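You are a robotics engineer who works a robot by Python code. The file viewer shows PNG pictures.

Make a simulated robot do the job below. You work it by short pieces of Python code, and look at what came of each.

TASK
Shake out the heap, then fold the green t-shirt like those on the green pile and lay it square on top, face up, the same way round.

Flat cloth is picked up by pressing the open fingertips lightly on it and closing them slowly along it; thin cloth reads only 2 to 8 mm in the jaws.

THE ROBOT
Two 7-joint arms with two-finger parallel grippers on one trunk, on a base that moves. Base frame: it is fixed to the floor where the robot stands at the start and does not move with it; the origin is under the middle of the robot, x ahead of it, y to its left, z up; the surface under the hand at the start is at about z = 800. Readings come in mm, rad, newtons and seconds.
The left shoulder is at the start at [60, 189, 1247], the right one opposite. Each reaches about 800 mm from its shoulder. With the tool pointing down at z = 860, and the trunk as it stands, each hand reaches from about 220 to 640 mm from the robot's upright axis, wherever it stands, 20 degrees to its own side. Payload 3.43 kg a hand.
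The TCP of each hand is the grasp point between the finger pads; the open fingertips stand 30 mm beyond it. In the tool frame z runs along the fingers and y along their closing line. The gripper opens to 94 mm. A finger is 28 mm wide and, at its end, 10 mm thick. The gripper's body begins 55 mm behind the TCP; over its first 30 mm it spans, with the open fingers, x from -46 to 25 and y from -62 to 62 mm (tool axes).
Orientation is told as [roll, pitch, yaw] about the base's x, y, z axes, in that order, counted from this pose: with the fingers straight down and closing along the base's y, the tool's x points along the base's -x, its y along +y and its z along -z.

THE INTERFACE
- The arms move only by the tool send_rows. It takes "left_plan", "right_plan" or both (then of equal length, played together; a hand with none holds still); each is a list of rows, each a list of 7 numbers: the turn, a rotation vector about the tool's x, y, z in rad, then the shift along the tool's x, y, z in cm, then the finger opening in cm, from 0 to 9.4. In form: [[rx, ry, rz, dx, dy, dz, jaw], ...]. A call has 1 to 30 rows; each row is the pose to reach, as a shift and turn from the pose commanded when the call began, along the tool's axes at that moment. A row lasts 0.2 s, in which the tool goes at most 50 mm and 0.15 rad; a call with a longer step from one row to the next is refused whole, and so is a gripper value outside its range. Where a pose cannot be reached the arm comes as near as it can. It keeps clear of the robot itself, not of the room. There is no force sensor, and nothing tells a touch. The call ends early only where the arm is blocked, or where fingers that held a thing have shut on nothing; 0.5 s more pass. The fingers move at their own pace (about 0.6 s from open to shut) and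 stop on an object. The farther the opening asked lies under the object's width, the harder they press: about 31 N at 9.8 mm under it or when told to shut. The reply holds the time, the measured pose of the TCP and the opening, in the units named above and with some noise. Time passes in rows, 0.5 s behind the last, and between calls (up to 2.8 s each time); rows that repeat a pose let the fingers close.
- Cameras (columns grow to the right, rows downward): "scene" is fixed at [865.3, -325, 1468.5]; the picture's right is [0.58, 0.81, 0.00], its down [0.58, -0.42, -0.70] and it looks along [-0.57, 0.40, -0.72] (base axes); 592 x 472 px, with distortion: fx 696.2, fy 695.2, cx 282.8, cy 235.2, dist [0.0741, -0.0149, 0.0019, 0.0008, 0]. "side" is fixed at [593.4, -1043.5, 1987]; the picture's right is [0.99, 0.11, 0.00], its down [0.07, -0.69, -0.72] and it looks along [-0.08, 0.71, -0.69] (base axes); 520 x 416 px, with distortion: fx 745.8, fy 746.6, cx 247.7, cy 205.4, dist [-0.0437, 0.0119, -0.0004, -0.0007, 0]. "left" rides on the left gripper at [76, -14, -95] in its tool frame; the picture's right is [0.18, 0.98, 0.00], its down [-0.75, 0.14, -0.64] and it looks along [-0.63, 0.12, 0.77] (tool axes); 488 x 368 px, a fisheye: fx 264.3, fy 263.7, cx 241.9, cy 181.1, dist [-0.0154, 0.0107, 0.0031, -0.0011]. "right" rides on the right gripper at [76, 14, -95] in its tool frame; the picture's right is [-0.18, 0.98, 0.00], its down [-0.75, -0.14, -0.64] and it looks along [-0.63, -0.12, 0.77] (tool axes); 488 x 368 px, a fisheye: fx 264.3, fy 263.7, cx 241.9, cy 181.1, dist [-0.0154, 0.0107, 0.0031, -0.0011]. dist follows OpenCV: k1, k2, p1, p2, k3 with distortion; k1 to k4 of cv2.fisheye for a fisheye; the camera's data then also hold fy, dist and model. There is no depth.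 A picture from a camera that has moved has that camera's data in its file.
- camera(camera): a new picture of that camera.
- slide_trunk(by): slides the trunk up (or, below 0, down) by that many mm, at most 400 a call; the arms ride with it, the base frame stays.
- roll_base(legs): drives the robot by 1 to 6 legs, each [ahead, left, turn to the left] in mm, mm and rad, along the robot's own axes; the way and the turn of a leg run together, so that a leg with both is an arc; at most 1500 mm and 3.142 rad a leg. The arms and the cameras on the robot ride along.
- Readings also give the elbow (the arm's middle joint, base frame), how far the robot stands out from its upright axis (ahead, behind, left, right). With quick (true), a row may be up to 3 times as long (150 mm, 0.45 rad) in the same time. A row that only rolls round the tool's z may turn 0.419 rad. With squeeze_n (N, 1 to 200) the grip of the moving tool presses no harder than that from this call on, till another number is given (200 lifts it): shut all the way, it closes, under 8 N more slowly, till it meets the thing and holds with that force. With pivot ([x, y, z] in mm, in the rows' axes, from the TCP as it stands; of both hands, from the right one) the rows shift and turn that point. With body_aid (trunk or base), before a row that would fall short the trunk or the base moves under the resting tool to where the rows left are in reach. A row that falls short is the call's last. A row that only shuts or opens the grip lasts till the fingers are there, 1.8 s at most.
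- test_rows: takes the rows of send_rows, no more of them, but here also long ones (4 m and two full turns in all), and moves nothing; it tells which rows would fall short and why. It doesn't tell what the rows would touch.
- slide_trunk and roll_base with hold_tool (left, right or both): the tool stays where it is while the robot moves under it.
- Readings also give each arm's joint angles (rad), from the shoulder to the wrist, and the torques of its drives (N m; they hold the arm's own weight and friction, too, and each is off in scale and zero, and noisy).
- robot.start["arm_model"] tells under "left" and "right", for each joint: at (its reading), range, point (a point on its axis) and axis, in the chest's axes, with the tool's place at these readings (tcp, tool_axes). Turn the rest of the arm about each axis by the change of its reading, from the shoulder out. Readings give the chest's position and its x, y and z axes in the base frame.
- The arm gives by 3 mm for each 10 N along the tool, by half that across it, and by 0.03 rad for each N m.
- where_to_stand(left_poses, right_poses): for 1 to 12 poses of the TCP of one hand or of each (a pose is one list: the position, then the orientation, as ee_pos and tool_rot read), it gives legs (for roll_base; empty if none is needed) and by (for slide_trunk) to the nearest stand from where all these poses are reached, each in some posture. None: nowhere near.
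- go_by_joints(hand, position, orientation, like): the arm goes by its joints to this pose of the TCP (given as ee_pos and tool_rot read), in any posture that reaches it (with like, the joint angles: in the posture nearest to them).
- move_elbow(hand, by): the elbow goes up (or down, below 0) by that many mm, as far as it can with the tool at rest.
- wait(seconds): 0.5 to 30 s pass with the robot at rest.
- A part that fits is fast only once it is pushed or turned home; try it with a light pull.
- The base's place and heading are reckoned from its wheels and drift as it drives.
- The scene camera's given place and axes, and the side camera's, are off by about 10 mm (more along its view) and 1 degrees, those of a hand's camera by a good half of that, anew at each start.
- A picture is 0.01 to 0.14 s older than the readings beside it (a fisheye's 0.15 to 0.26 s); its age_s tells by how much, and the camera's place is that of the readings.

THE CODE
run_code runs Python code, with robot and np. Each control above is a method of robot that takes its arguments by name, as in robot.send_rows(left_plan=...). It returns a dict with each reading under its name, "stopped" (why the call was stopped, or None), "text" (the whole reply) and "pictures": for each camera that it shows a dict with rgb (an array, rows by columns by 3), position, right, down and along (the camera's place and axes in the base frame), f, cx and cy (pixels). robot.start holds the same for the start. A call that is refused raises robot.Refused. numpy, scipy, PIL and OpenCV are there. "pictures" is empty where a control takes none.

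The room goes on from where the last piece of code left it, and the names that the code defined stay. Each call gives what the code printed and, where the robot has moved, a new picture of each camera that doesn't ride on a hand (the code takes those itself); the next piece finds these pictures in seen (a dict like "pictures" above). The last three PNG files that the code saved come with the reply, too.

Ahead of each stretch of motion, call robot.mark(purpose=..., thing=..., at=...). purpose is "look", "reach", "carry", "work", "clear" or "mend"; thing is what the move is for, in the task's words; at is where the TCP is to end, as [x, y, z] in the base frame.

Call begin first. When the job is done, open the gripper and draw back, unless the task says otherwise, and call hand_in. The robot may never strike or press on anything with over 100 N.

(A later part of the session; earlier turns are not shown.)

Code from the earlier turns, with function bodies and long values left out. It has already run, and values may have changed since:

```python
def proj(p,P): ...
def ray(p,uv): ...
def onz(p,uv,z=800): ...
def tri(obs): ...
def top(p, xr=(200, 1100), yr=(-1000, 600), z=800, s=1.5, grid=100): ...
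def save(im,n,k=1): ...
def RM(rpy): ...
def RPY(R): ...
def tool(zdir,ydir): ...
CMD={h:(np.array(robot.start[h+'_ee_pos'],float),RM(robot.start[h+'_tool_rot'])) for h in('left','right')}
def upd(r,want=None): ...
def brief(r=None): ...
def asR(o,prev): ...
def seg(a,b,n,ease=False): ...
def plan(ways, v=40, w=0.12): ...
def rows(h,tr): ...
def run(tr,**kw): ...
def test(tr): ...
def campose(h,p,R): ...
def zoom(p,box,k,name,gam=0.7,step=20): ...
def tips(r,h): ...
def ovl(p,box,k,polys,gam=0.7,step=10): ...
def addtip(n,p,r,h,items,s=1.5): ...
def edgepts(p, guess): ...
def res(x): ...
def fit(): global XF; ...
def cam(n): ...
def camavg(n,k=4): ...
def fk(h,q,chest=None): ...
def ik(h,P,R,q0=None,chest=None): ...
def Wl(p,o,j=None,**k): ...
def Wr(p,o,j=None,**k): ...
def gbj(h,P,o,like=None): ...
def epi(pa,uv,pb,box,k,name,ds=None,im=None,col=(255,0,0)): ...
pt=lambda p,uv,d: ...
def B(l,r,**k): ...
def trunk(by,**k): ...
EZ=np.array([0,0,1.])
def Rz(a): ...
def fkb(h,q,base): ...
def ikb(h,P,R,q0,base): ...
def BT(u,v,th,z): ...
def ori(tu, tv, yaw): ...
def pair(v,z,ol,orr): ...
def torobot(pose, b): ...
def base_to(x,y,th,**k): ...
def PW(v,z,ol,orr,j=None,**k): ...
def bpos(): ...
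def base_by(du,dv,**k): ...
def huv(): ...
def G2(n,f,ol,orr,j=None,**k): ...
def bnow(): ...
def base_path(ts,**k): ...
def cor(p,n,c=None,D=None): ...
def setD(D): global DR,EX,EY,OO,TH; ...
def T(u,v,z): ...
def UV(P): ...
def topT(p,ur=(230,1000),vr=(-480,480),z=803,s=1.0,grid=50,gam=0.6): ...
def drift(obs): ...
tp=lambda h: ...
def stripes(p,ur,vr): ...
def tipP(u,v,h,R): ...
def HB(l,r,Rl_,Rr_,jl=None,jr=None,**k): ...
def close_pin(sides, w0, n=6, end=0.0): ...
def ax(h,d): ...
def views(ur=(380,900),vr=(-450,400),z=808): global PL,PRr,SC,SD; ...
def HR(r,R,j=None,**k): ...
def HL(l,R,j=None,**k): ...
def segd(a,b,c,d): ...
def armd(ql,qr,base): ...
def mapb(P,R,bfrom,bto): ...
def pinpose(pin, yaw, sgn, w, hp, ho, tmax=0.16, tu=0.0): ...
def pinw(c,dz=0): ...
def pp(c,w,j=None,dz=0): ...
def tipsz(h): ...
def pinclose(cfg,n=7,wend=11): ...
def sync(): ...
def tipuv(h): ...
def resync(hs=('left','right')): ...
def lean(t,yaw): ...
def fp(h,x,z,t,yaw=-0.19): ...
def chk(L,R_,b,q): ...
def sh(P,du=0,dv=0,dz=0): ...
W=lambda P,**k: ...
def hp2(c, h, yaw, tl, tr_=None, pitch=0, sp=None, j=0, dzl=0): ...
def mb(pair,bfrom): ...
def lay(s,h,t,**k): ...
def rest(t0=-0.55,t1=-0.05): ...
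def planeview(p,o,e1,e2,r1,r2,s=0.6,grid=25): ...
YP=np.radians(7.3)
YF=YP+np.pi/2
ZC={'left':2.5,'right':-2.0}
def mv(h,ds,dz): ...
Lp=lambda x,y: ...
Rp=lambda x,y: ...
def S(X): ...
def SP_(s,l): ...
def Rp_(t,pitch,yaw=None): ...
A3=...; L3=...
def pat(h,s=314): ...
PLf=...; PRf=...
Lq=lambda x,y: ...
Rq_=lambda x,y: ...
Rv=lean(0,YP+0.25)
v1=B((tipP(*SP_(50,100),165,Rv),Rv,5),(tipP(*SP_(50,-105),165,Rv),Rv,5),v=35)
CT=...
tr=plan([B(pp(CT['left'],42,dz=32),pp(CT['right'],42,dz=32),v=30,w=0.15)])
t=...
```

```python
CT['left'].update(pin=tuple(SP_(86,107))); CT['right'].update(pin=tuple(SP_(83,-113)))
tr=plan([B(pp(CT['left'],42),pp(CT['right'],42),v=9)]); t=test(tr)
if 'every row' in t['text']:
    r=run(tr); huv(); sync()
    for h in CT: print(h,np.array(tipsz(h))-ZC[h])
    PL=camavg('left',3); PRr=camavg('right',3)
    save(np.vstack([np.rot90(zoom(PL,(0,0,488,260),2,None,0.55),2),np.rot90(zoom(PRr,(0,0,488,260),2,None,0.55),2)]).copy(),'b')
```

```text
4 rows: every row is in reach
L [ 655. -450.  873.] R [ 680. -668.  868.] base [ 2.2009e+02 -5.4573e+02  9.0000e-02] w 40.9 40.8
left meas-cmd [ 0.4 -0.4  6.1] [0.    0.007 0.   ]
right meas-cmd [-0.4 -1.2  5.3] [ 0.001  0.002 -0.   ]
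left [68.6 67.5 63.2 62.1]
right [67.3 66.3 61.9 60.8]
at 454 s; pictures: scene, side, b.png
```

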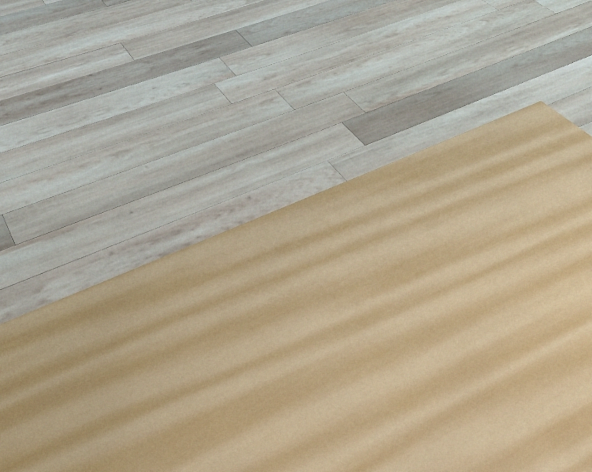

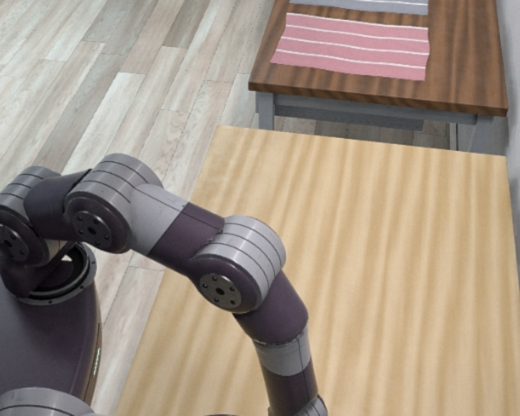

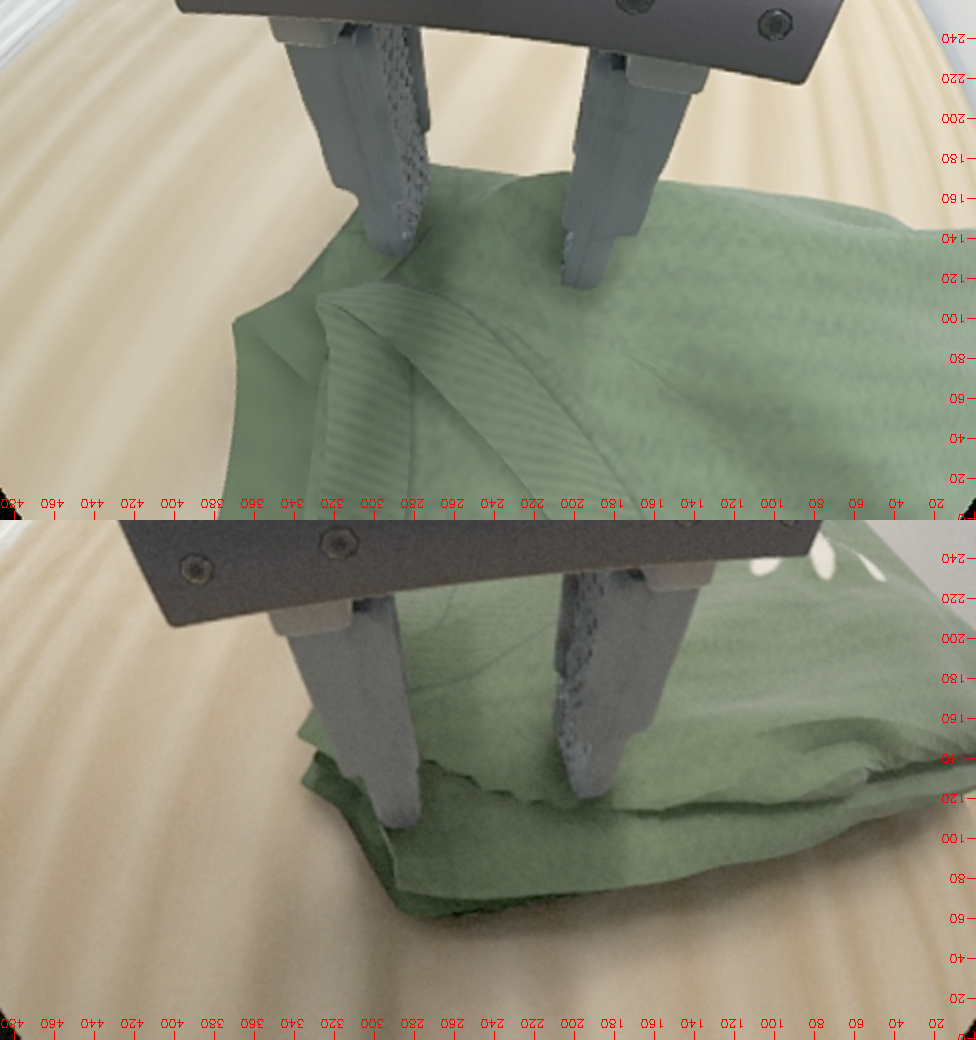

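```python
CT['left'].update(hp=ZC['left']+66.8,ho=ZC['left']+61.8,tmax=0.17); CT['right'].update(hp=ZC['right']+65.6,ho=ZC['right']+60.6,tmax=0.17)
tr=plan([B(pp(CT['left'],41),pp(CT['right'],41))]); t2=pinclose(CT,n=7,wend=11); tr={h:tr[h]+t2[h] for h in tr}
for h in tr:
    p,R,j=tr[h][-1]; tr[h]+=[(p+[0,0,6]-2*A3,R,0),(p+[0,0,12]-5*A3,R,0)]
t=test(tr)
if 'every row' in t['text']:
    robot.mark(purpose='work',thing='shoulders of the green t-shirt on the pile',at=[float(x) for x in tr['right'][-1][0]-25*A3])
    r=run(tr); huv(); sync()
    PL=camavg('left',3); PRr=camavg('right',3)
    save(np.vstack([np.rot90(zoom(PL,(0,0,488,260),2,None,0.55),2),np.rot90(zoom(PRr,(0,0,488,260),2,None,0.55),2)]).copy(),'b')
    save(np.vstack([planeview(p,T(*SP_(0,0),864),-L3,A3,(-190,190),(-30,170),s=0.35,grid=20) for p in (PL,PRr)]),'c')
```

```text
12 rows: every row is in reach
L [ 665. -449.  891.] R [ 690. -667.  886.] base [ 2.2009e+02 -5.4563e+02  9.0000e-02] w 4.3 0.2
left meas-cmd [ 0.3 -0.3 -0.2] [-0.002  0.004  0.003]
right meas-cmd [ 0.1 -0.3 -0.1] [-0.    -0.006 -0.004]
at 462 s; pictures: scene, side, b.png, c.png
```

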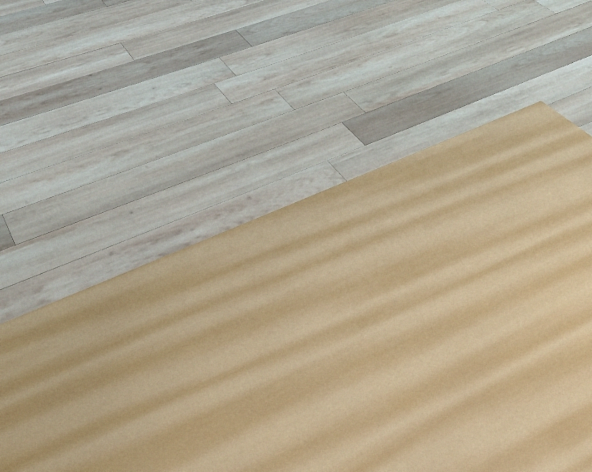

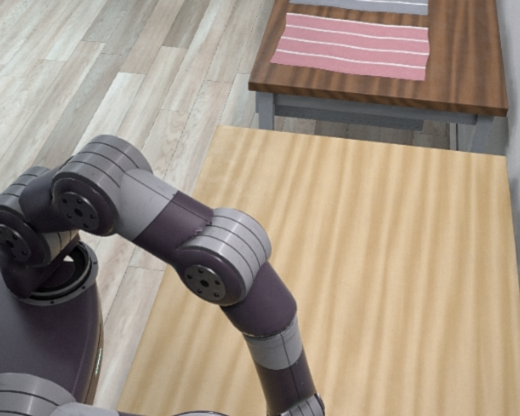

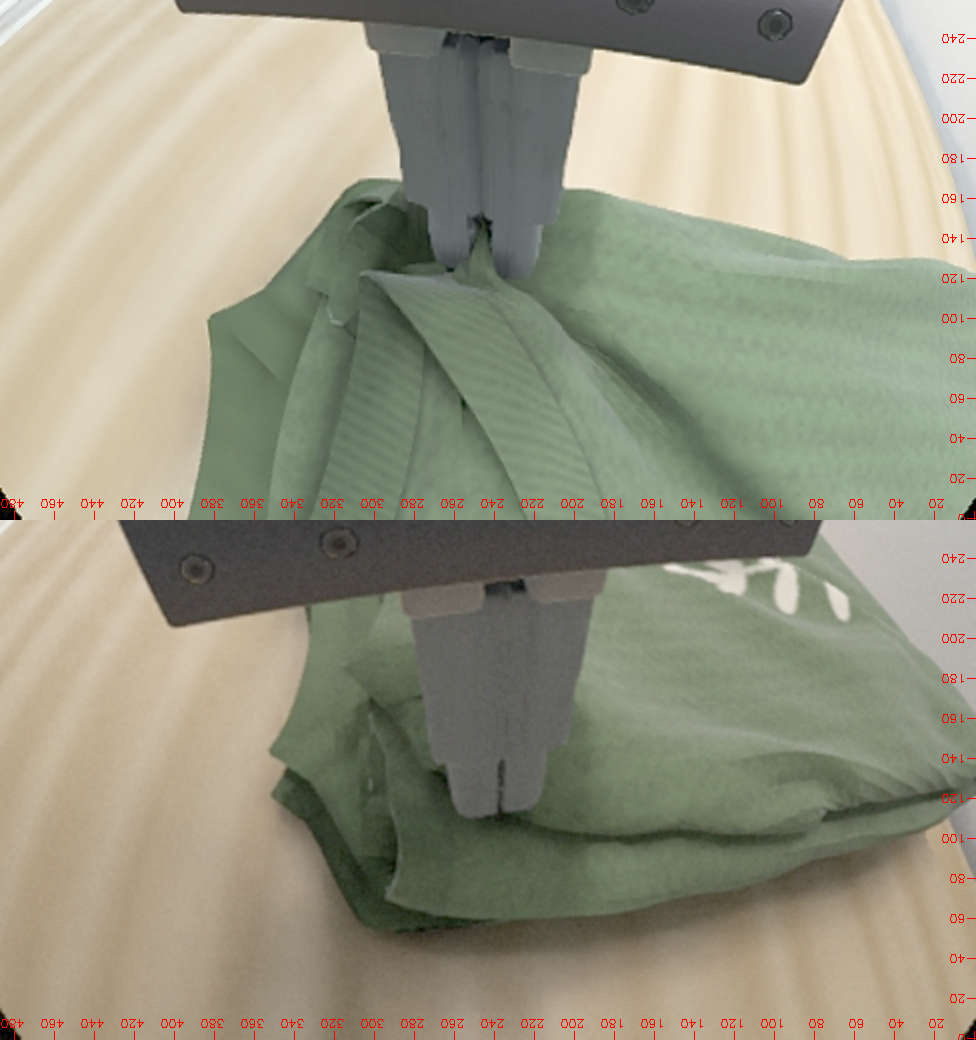

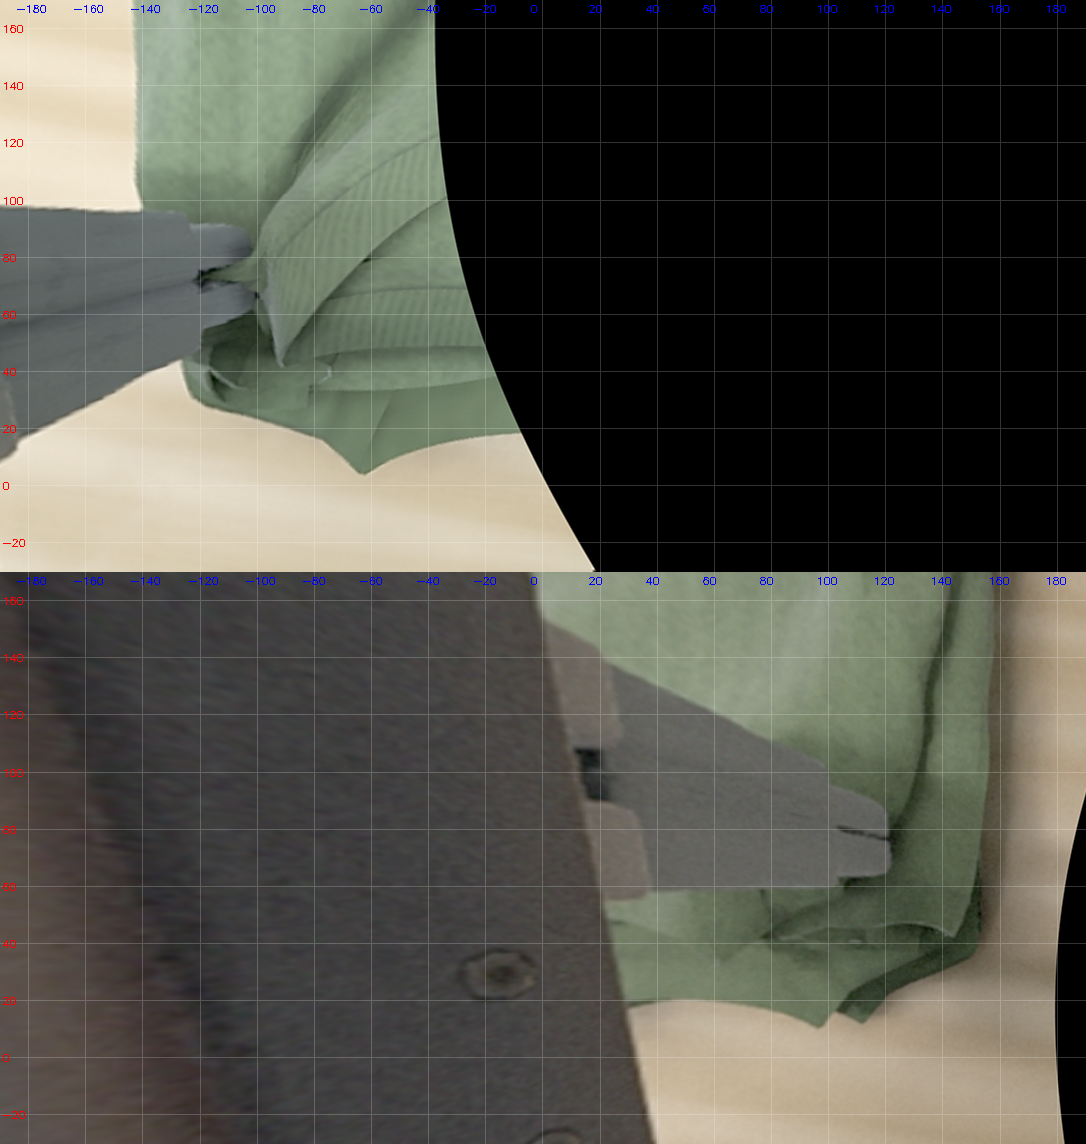

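```python
c=dict(CT['right']); c.update(pin=tuple(SP_(86,-108)),w=46,hp=ZC['right']+66,ho=ZC['right']+60,tmax=0.2)
W_=lambda P,**k: Wr(P[0],P[1],P[2],**k)
robot.mark(purpose='mend',thing='right shoulder of the green t-shirt on the pile',at=[float(x) for x in pp(c,46)[0]])
tr=plan([W_(pp(c,46,dz=16),n=3)]); t=test(tr)
if 'every row' in t['text']:
    r=run(tr); sync()
    PRr=camavg('right',4)
    save(np.rot90(zoom(PRr,(150,30,370,230),4,None,0.5),2).copy(),'b')
    save(planeview(PRr,T(*SP_(0,0),868),-L3,A3,(20,190),(-10,140),s=0.2,grid=10),'c')
```

```text
3 rows: every row is in reach
left meas-cmd [ 0.  -0.3 -0.1] [-0.002  0.004  0.003]
right meas-cmd [ 0.7 -0.3 -0.6] [ 0.005  0.001 -0.005]
at 464 s; pictures: scene, side, b.png, c.png
```

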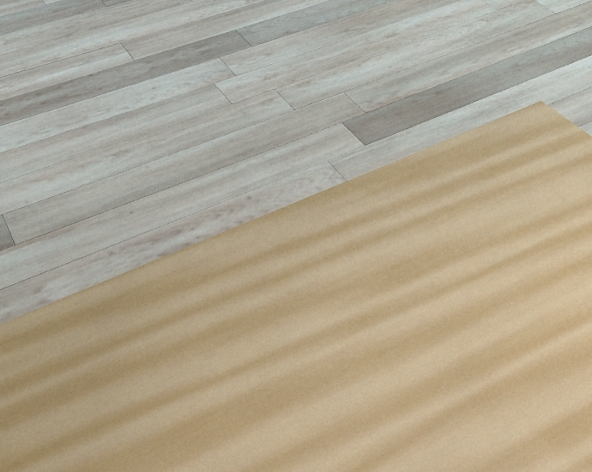

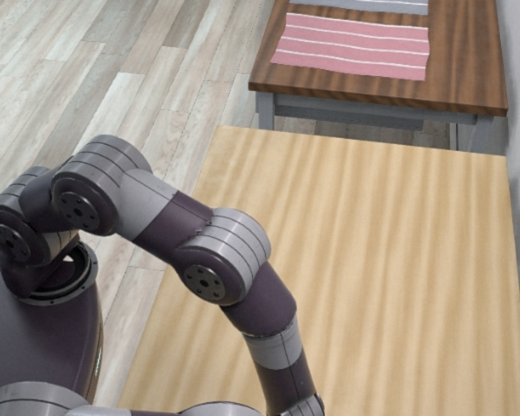

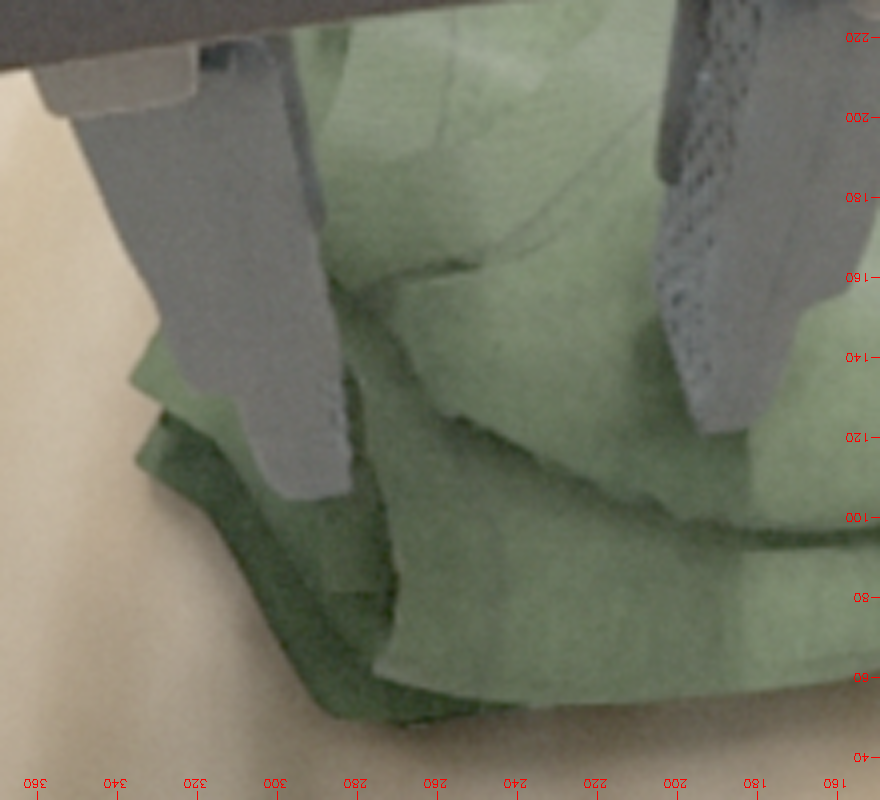

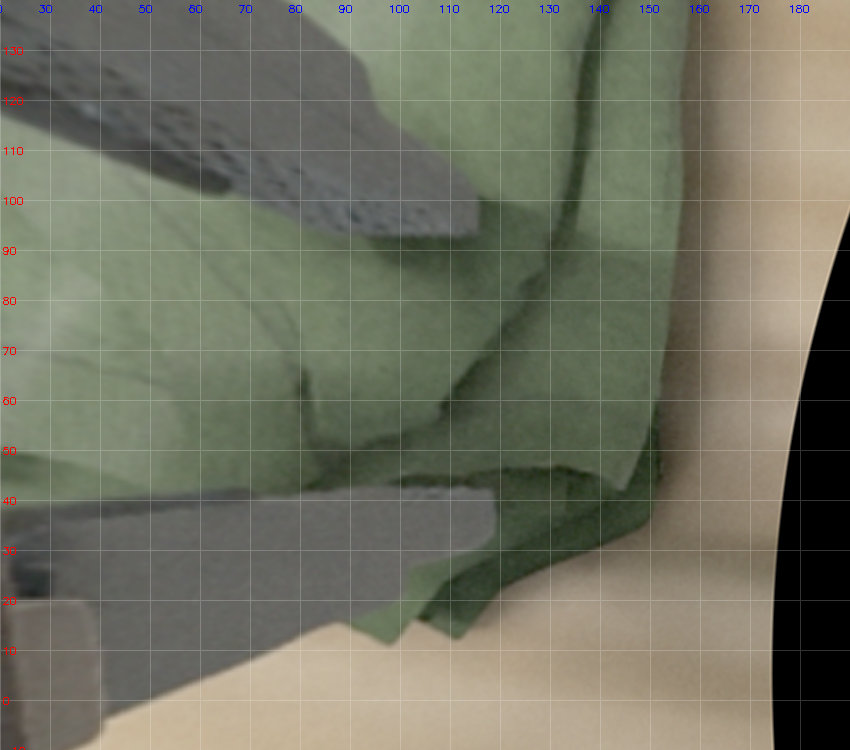

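```python
c.update(pin=tuple(SP_(94,-96)),yaw=YF+0.5,w=40,hp=ZC['right']+64,ho=ZC['right']+56,tmax=0.3)
tr=plan([W_(pp(c,40,dz=16),w=0.14),W_(pp(c,40),v=8)]); t=test(tr)
if 'every row' in t['text']:
    r=run(tr); sync(); print(np.array(tipsz('right'))-ZC['right']); brief()
    PRr=camavg('right',4)
    save(np.rot90(zoom(PRr,(150,30,370,230),4,None,0.5),2).copy(),'b')
    save(planeview(PRr,T(*SP_(0,0),864),-L3,A3,(20,190),(-10,140),s=0.2,grid=10),'c')
    t=test(pinclose({'right':c}))
```

```text
6 rows: every row is in reach
left meas-cmd [-0.6 -0.1 -0.1] [-0.002  0.004  0.003]
right meas-cmd [-0.2 -0.8  4.3] [-0.001  0.002 -0.005]
[69.8 68.3 61.9 60.3]
t 465.7 stopped None
  left [632.1, -515.7, 909.8] [-0.168, 0.003, 1.611] w 4.3 q [-0.363, 0.866, 0.78, 1.253, -0.628, 0.106, 2.588]
  right [643.9, -730.8, 892.7] [-0.16, 0.003, 2.119] w 39.8 q [-0.037, 1.189, 0.211, 1.656, -0.906, -0.094, -1.166]
  base [184.8, -575.2, 0.006] chest [187.6, -575.0, 1310.1]
9 rows: every row is in reach
at 466 s; pictures: scene, side, b.png, c.png
```

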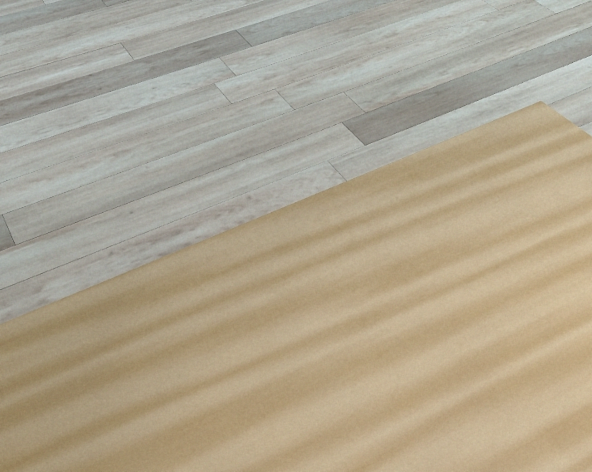

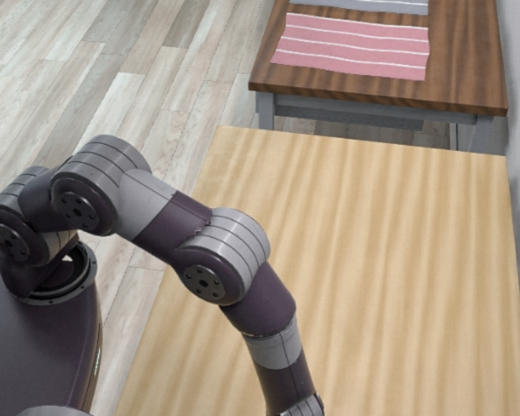

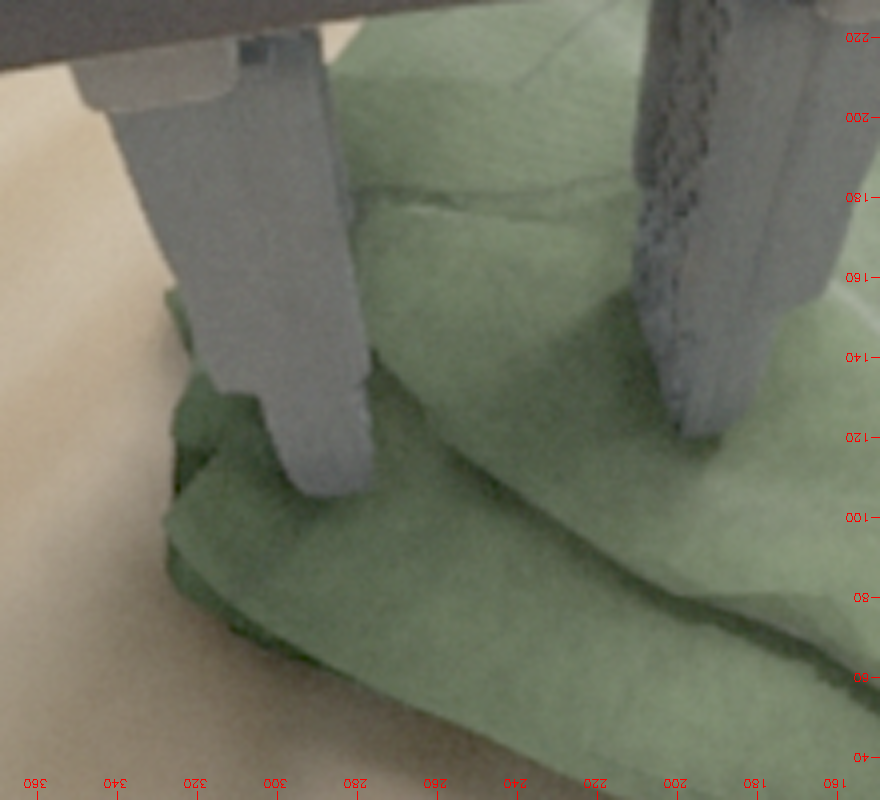

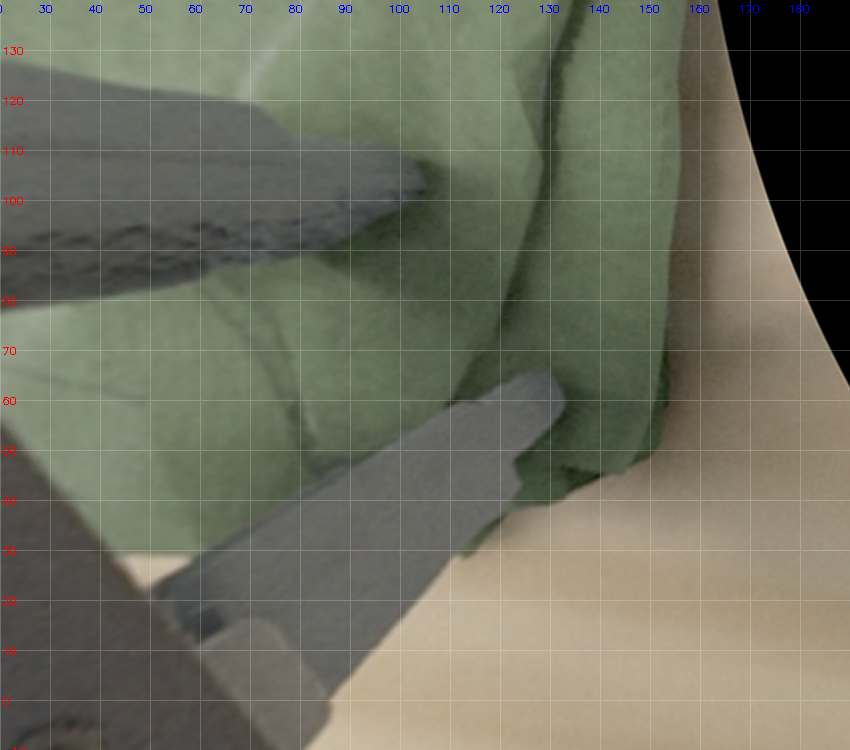

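```python
c.update(hp=ZC['right']+63.8,ho=ZC['right']+57.8,tmax=0.28)
tr=plan([W_(pp(c,40))]); t2=pinclose({'right':c},n=7,wend=11); tr={h:tr[h]+t2[h] for h in tr}
p,R,j=tr['right'][-1]; tr['right']+=[(p+[0,0,7]-2*A3-1*L3,R,0),(p+[0,0,14]-6*A3-3*L3,R,0)]
t=test(tr)
if 'every row' in t['text']:
    r=run(tr); huv(); sync(); brief()
    PL=camavg('left',3); PRr=camavg('right',3)
    save(np.vstack([np.rot90(zoom(PL,(0,0,488,260),2,None,0.55),2),np.rot90(zoom(PRr,(0,0,488,260),2,None,0.55),2)]).copy(),'b')
    save(np.vstack([planeview(p,T(*SP_(0,0),864),-L3,A3,(-190,190),(-30,170),s=0.35,grid=20) for p in (PL,PRr)]),'c')
```

```text
12 rows: every row is in reach
L [ 665. -449.  891.] R [ 698. -656.  885.] base [ 2.2009e+02 -5.4563e+02  9.0000e-02] w 4.3 4.1
left meas-cmd [-0.2 -0.2  0.2] [-0.002  0.003  0.003]
right meas-cmd [ 0.2 -0.7 -0.7] [ 0.001 -0.001  0.002]
t 469.2 stopped None
  left [632.5, -515.8, 910.1] [-0.168, 0.002, 1.611] w 4.3 q [-0.363, 0.855, 0.805, 1.234, -0.607, 0.11, 2.566]
  right [647.8, -728.3, 902.4] [-0.281, -0.002, 2.113] w 4.1 q [-0.01, 1.082, 0.375, 1.634, -0.625, -0.241, -1.468]
  base [184.9, -575.2, 0.006] chest [188.6, -575.3, 1310.9]
at 469 s; pictures: scene, side, b.png, c.png
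```

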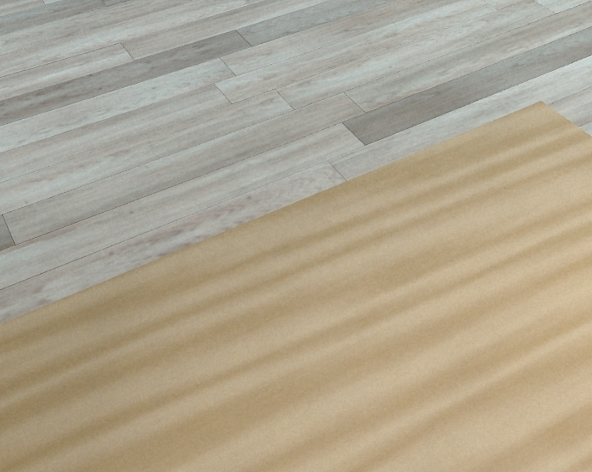

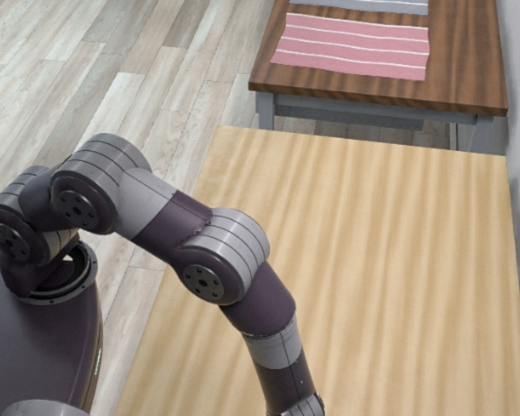

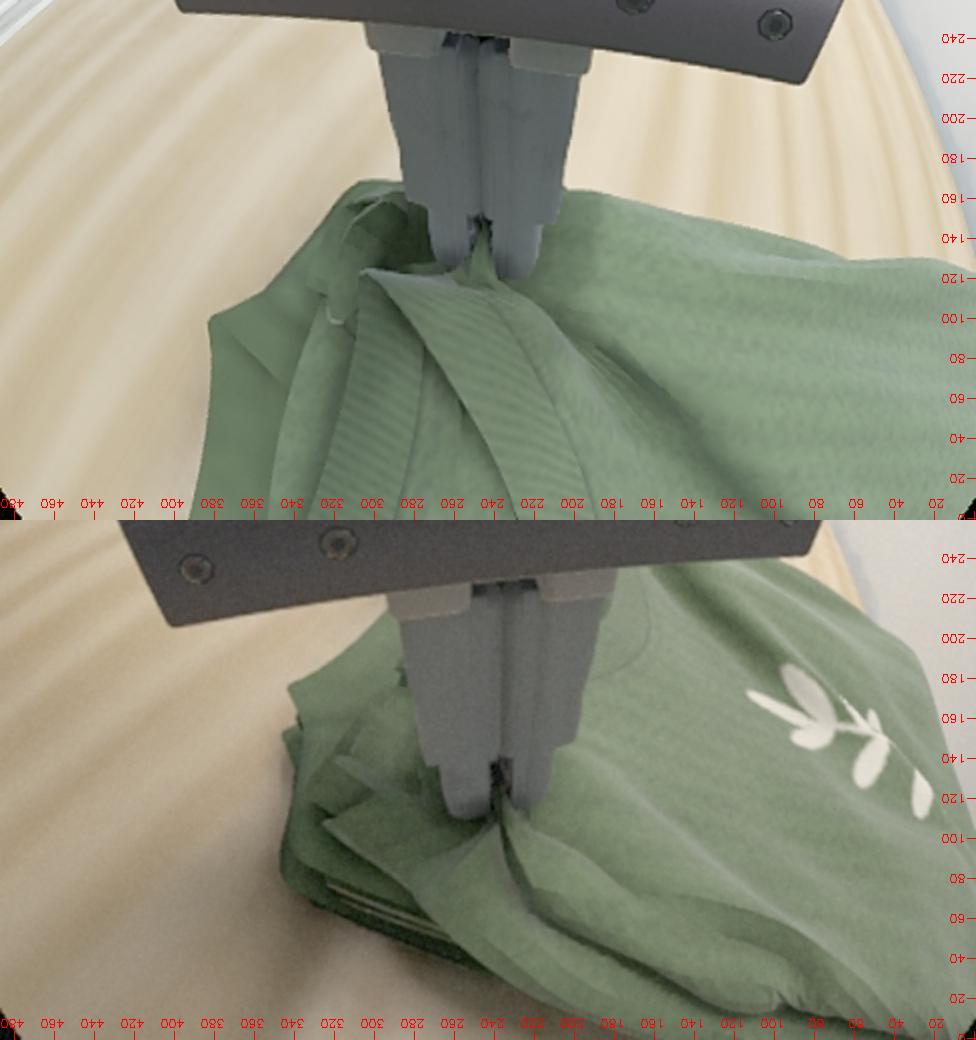

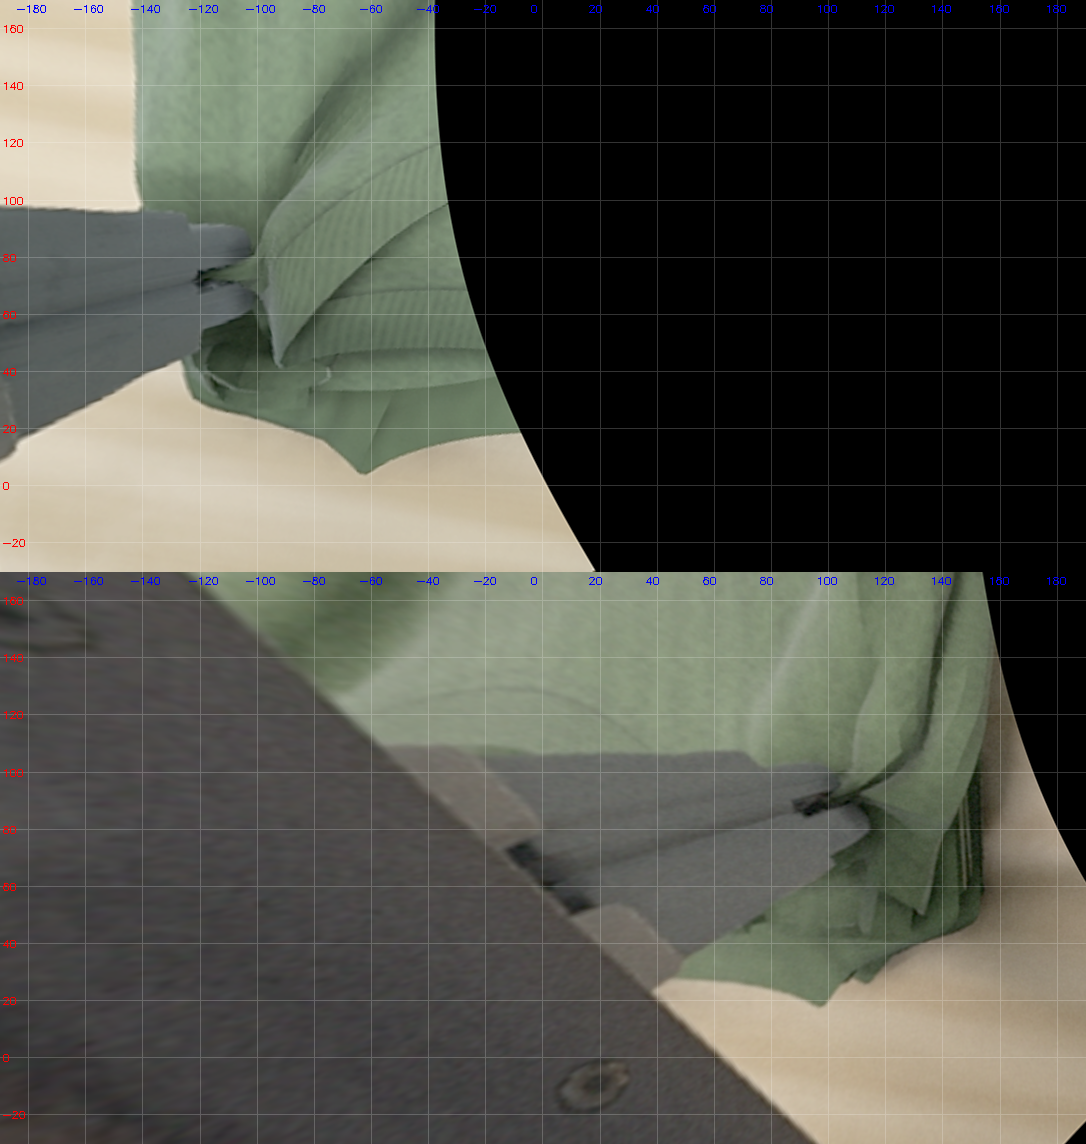

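```python
c1=dict(c); c1.update(hp=ZC['right']+65.5,ho=ZC['right']+59.8)
tr=plan([W_(pp(c1,11,0),v=8),W_(pp(c1,17)),W_(pp(c1,25)),W_(pp(c1,33)),W_(pp(c1,38)),W_(pp(c1,38))]); t=test(tr)
if 'every row' in t['text']:
    r=run(tr); sync(); print(np.array(tipsz('right'))-ZC['right'])
    PRr=camavg('right',4)
    save(np.rot90(zoom(PRr,(150,30,370,230),4,None,0.5),2).copy(),'b')
```

```text
7 rows: every row is in reach
left meas-cmd [ 0.2 -0.  -0.1] [-0.002  0.004  0.003]
right meas-cmd [2.5 0.  1.5] [ 0.01   0.001 -0.004]
[68.5 67.2 62.3 61. ]
at 472 s; pictures: scene, side, b.png
```

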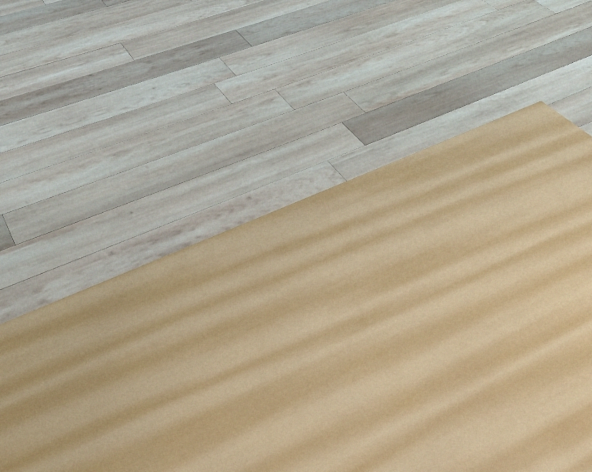

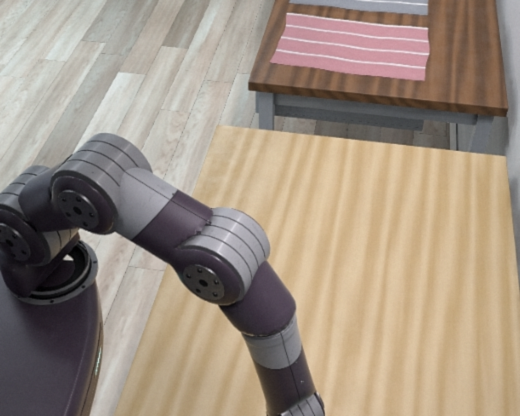

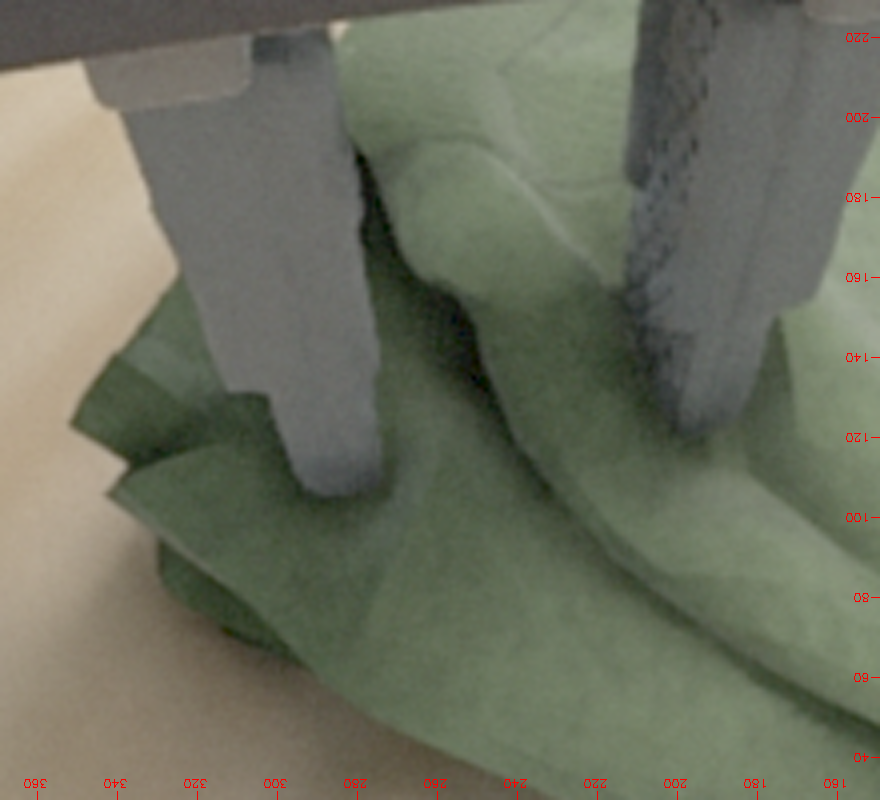

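```python
c2=dict(c); c2.update(hp=ZC['right']+66.5,ho=ZC['right']+65.3,w=36,tmax=0.06)
tr=plan([W_(pp(c2,38),n=2)]); t2=pinclose({'right':c2},n=5,wend=11); tr={h:tr[h]+t2[h] for h in tr}
p,R,j=tr['right'][-1]; tr['right']+=[(p+[0,0,6]-2*A3-1*L3,R,0),(p+[0,0,12]-6*A3-3*L3,R,0)]
t=test(tr)
if 'every row' in t['text']:
    r=run(tr); huv(); sync(); brief()
    PRr=camavg('right',4)
    save(np.rot90(zoom(PRr,(150,30,370,230),4,None,0.5),2).copy(),'b')
```

```text
11 rows: right hand would fall short: row 2, 3, 5, 6, 7, 10 (row 2: the arm can't take that pose from this posture; short by 4.0 mm and 0.087 rad; another posture of the arm reaches the last pose; with body_aid the robot looks for a place from which the rows are in reach)
at 472 s; pictures: scene, side
```

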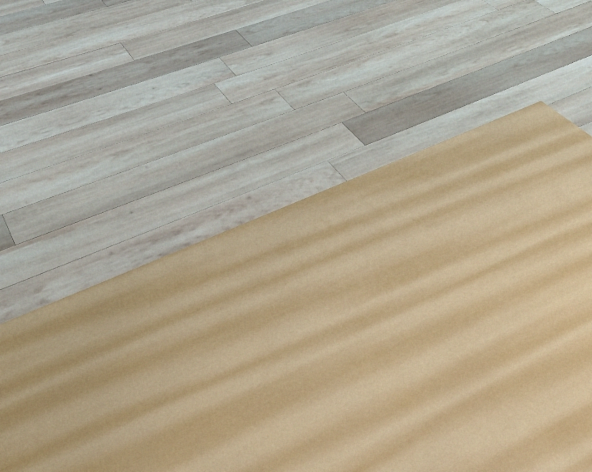

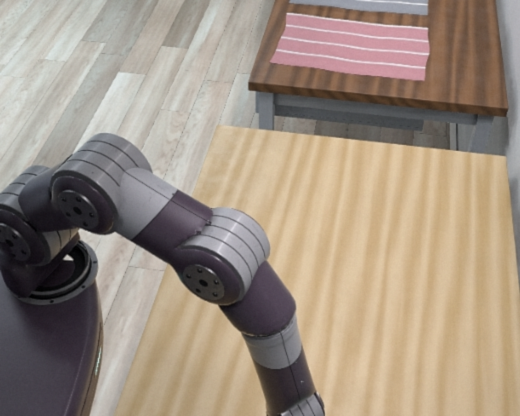

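```python
def pc(w,ho,tt=0.125,j=None):
    d=dict(c); d.update(ho=ZC['right']+ho,hp=ZC['right']+ho+tt*(w+10),tmax=0.3); return pp(d,w,j)
tr={'right':[pc(38,64.6),pc(33,64.6),pc(28,64.4),pc(23,64.2),pc(18,64),pc(14,63.8),pc(11,63.6),pc(11,63.6,j=0.),pc(11,63.6,j=0.)]}
p,R,j=tr['right'][-1]; tr['right']+=[(p+[0,0,6]-2*A3-1*L3,R,0),(p+[0,0,12]-6*A3-3*L3,R,0)]
t=test(tr)
if 'every row' in t['text']:
    r=run(tr); huv(); sync(); brief()
    PRr=camavg('right',4)
    save(np.rot90(zoom(PRr,(150,30,370,230),4,None,0.5),2).copy(),'b')
```

```text
11 rows: every row is in reach
L [ 665. -449.  891.] R [ 699. -655.  886.] base [ 2.1999e+02 -5.4564e+02  9.0000e-02] w 4.3 4.6
left meas-cmd [ 0.2 -0.2 -0. ] [-0.002  0.003  0.003]
right meas-cmd [ 1.8 -0.8 -0.7] [-0.    -0.    -0.003]
t 476.1 stopped None
  left [632.9, -515.8, 909.9] [-0.168, 0.002, 1.611] w 4.3 q [-0.363, 0.855, 0.805, 1.234, -0.607, 0.11, 2.566]
  right [653.1, -726.2, 904.6] [-0.125, 0.0, 2.118] w 4.6 q [-0.056, 1.372, -0.208, 1.857, -1.693, -0.058, -0.358]
  base [184.8, -575.2, 0.006] chest [189.0, -575.2, 1310.9]
at 476 s; pictures: scene, side, b.png
```

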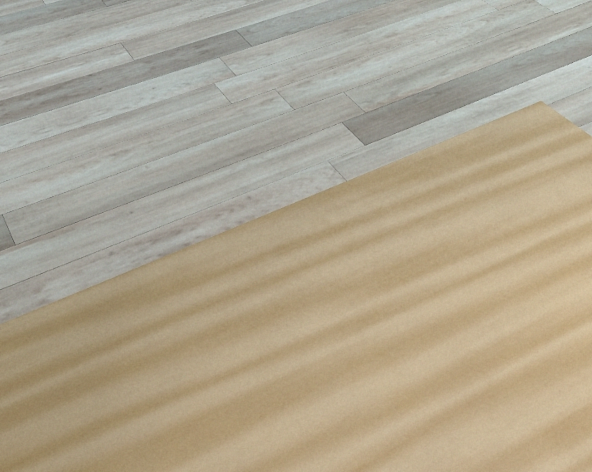

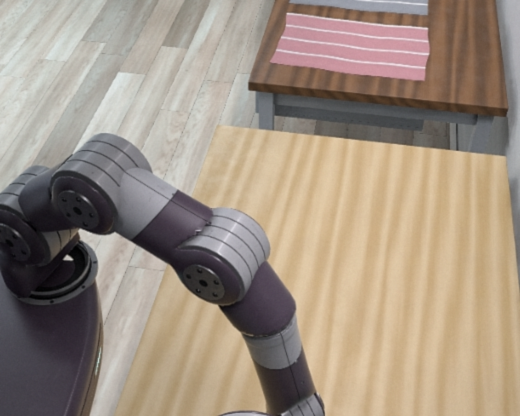

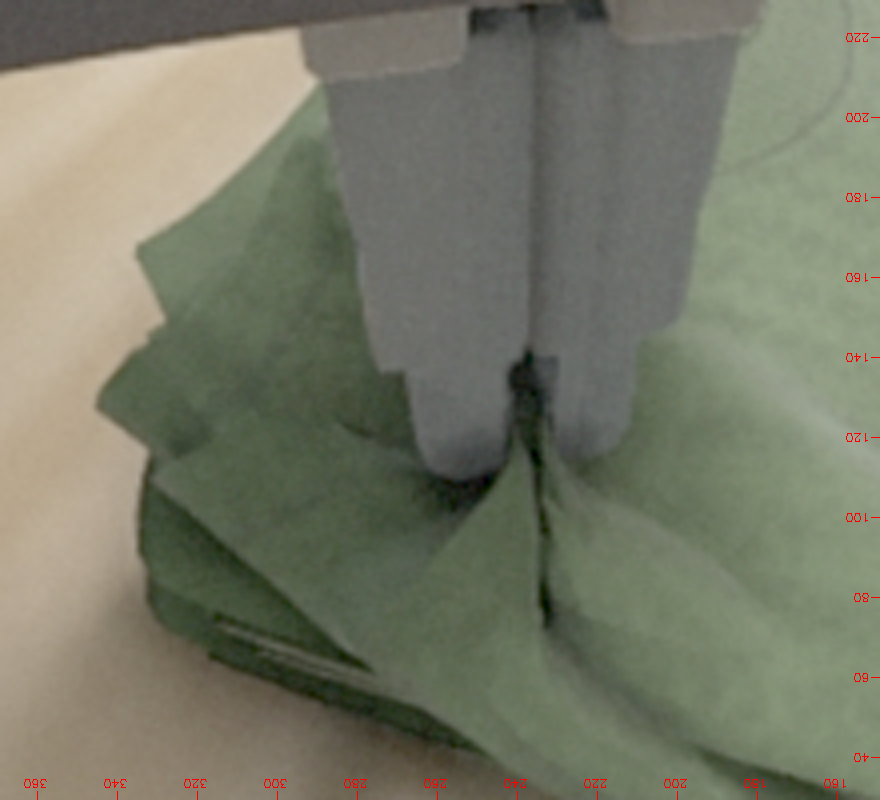

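```python
robot.mark(purpose='work',thing='shoulders of the green t-shirt on the pile',at=[float(x) for x in CMD['right'][0]-8*A3])
def mv2(h,ds,dl,dz,j=0): return (CMD[h][0]+ds*A3+dl*L3+dz*EZ,CMD[h][1],j)
tr=plan([B(mv2('left',-14,2,0),mv2('right',-5,3,0),v=7),B(mv2('left',-23,3,-8),mv2('right',-9,4,-8),v=7)]); t=test(tr)
if 'every row' in t['text']:
    r=run(tr); huv(); sync()
    for h in CT: print(h,np.array(tipsz(h))-ZC[h],S(CMD[h][0]+30*CMD[h][1][:,2]))
    PL=camavg('left',3); PRr=camavg('right',3)
    save(np.vstack([np.rot90(zoom(PL,(0,0,488,260),2,None,0.55),2),np.rot90(zoom(PRr,(0,0,488,260),2,None,0.55),2)]).copy(),'b')
    save(np.vstack([planeview(p,T(*SP_(0,0),864),-L3,A3,(-190,190),(-30,170),s=0.35,grid=20) for p in (PL,PRr)]),'c')
```

```text
5 rows: every row is in reach
L [ 641. -448.  883.] R [ 690. -652.  878.] base [ 2.2009e+02 -5.4563e+02  9.0000e-02] w 4.4 4.6
left meas-cmd [ 0.5 -0.6  1. ] [-0.001  0.004  0.003]
right meas-cmd [ 2.8 -0.7 -0.4] [-0.001 -0.002  0.   ]
left [72.9 71.2 70.5 68.8] [ 52.6 110.  872.4]
right [70.7 69.4 68.8 67.6] [ 74.2 -97.6 867.5]
at 478 s; pictures: scene, side, b.png, c.png
```

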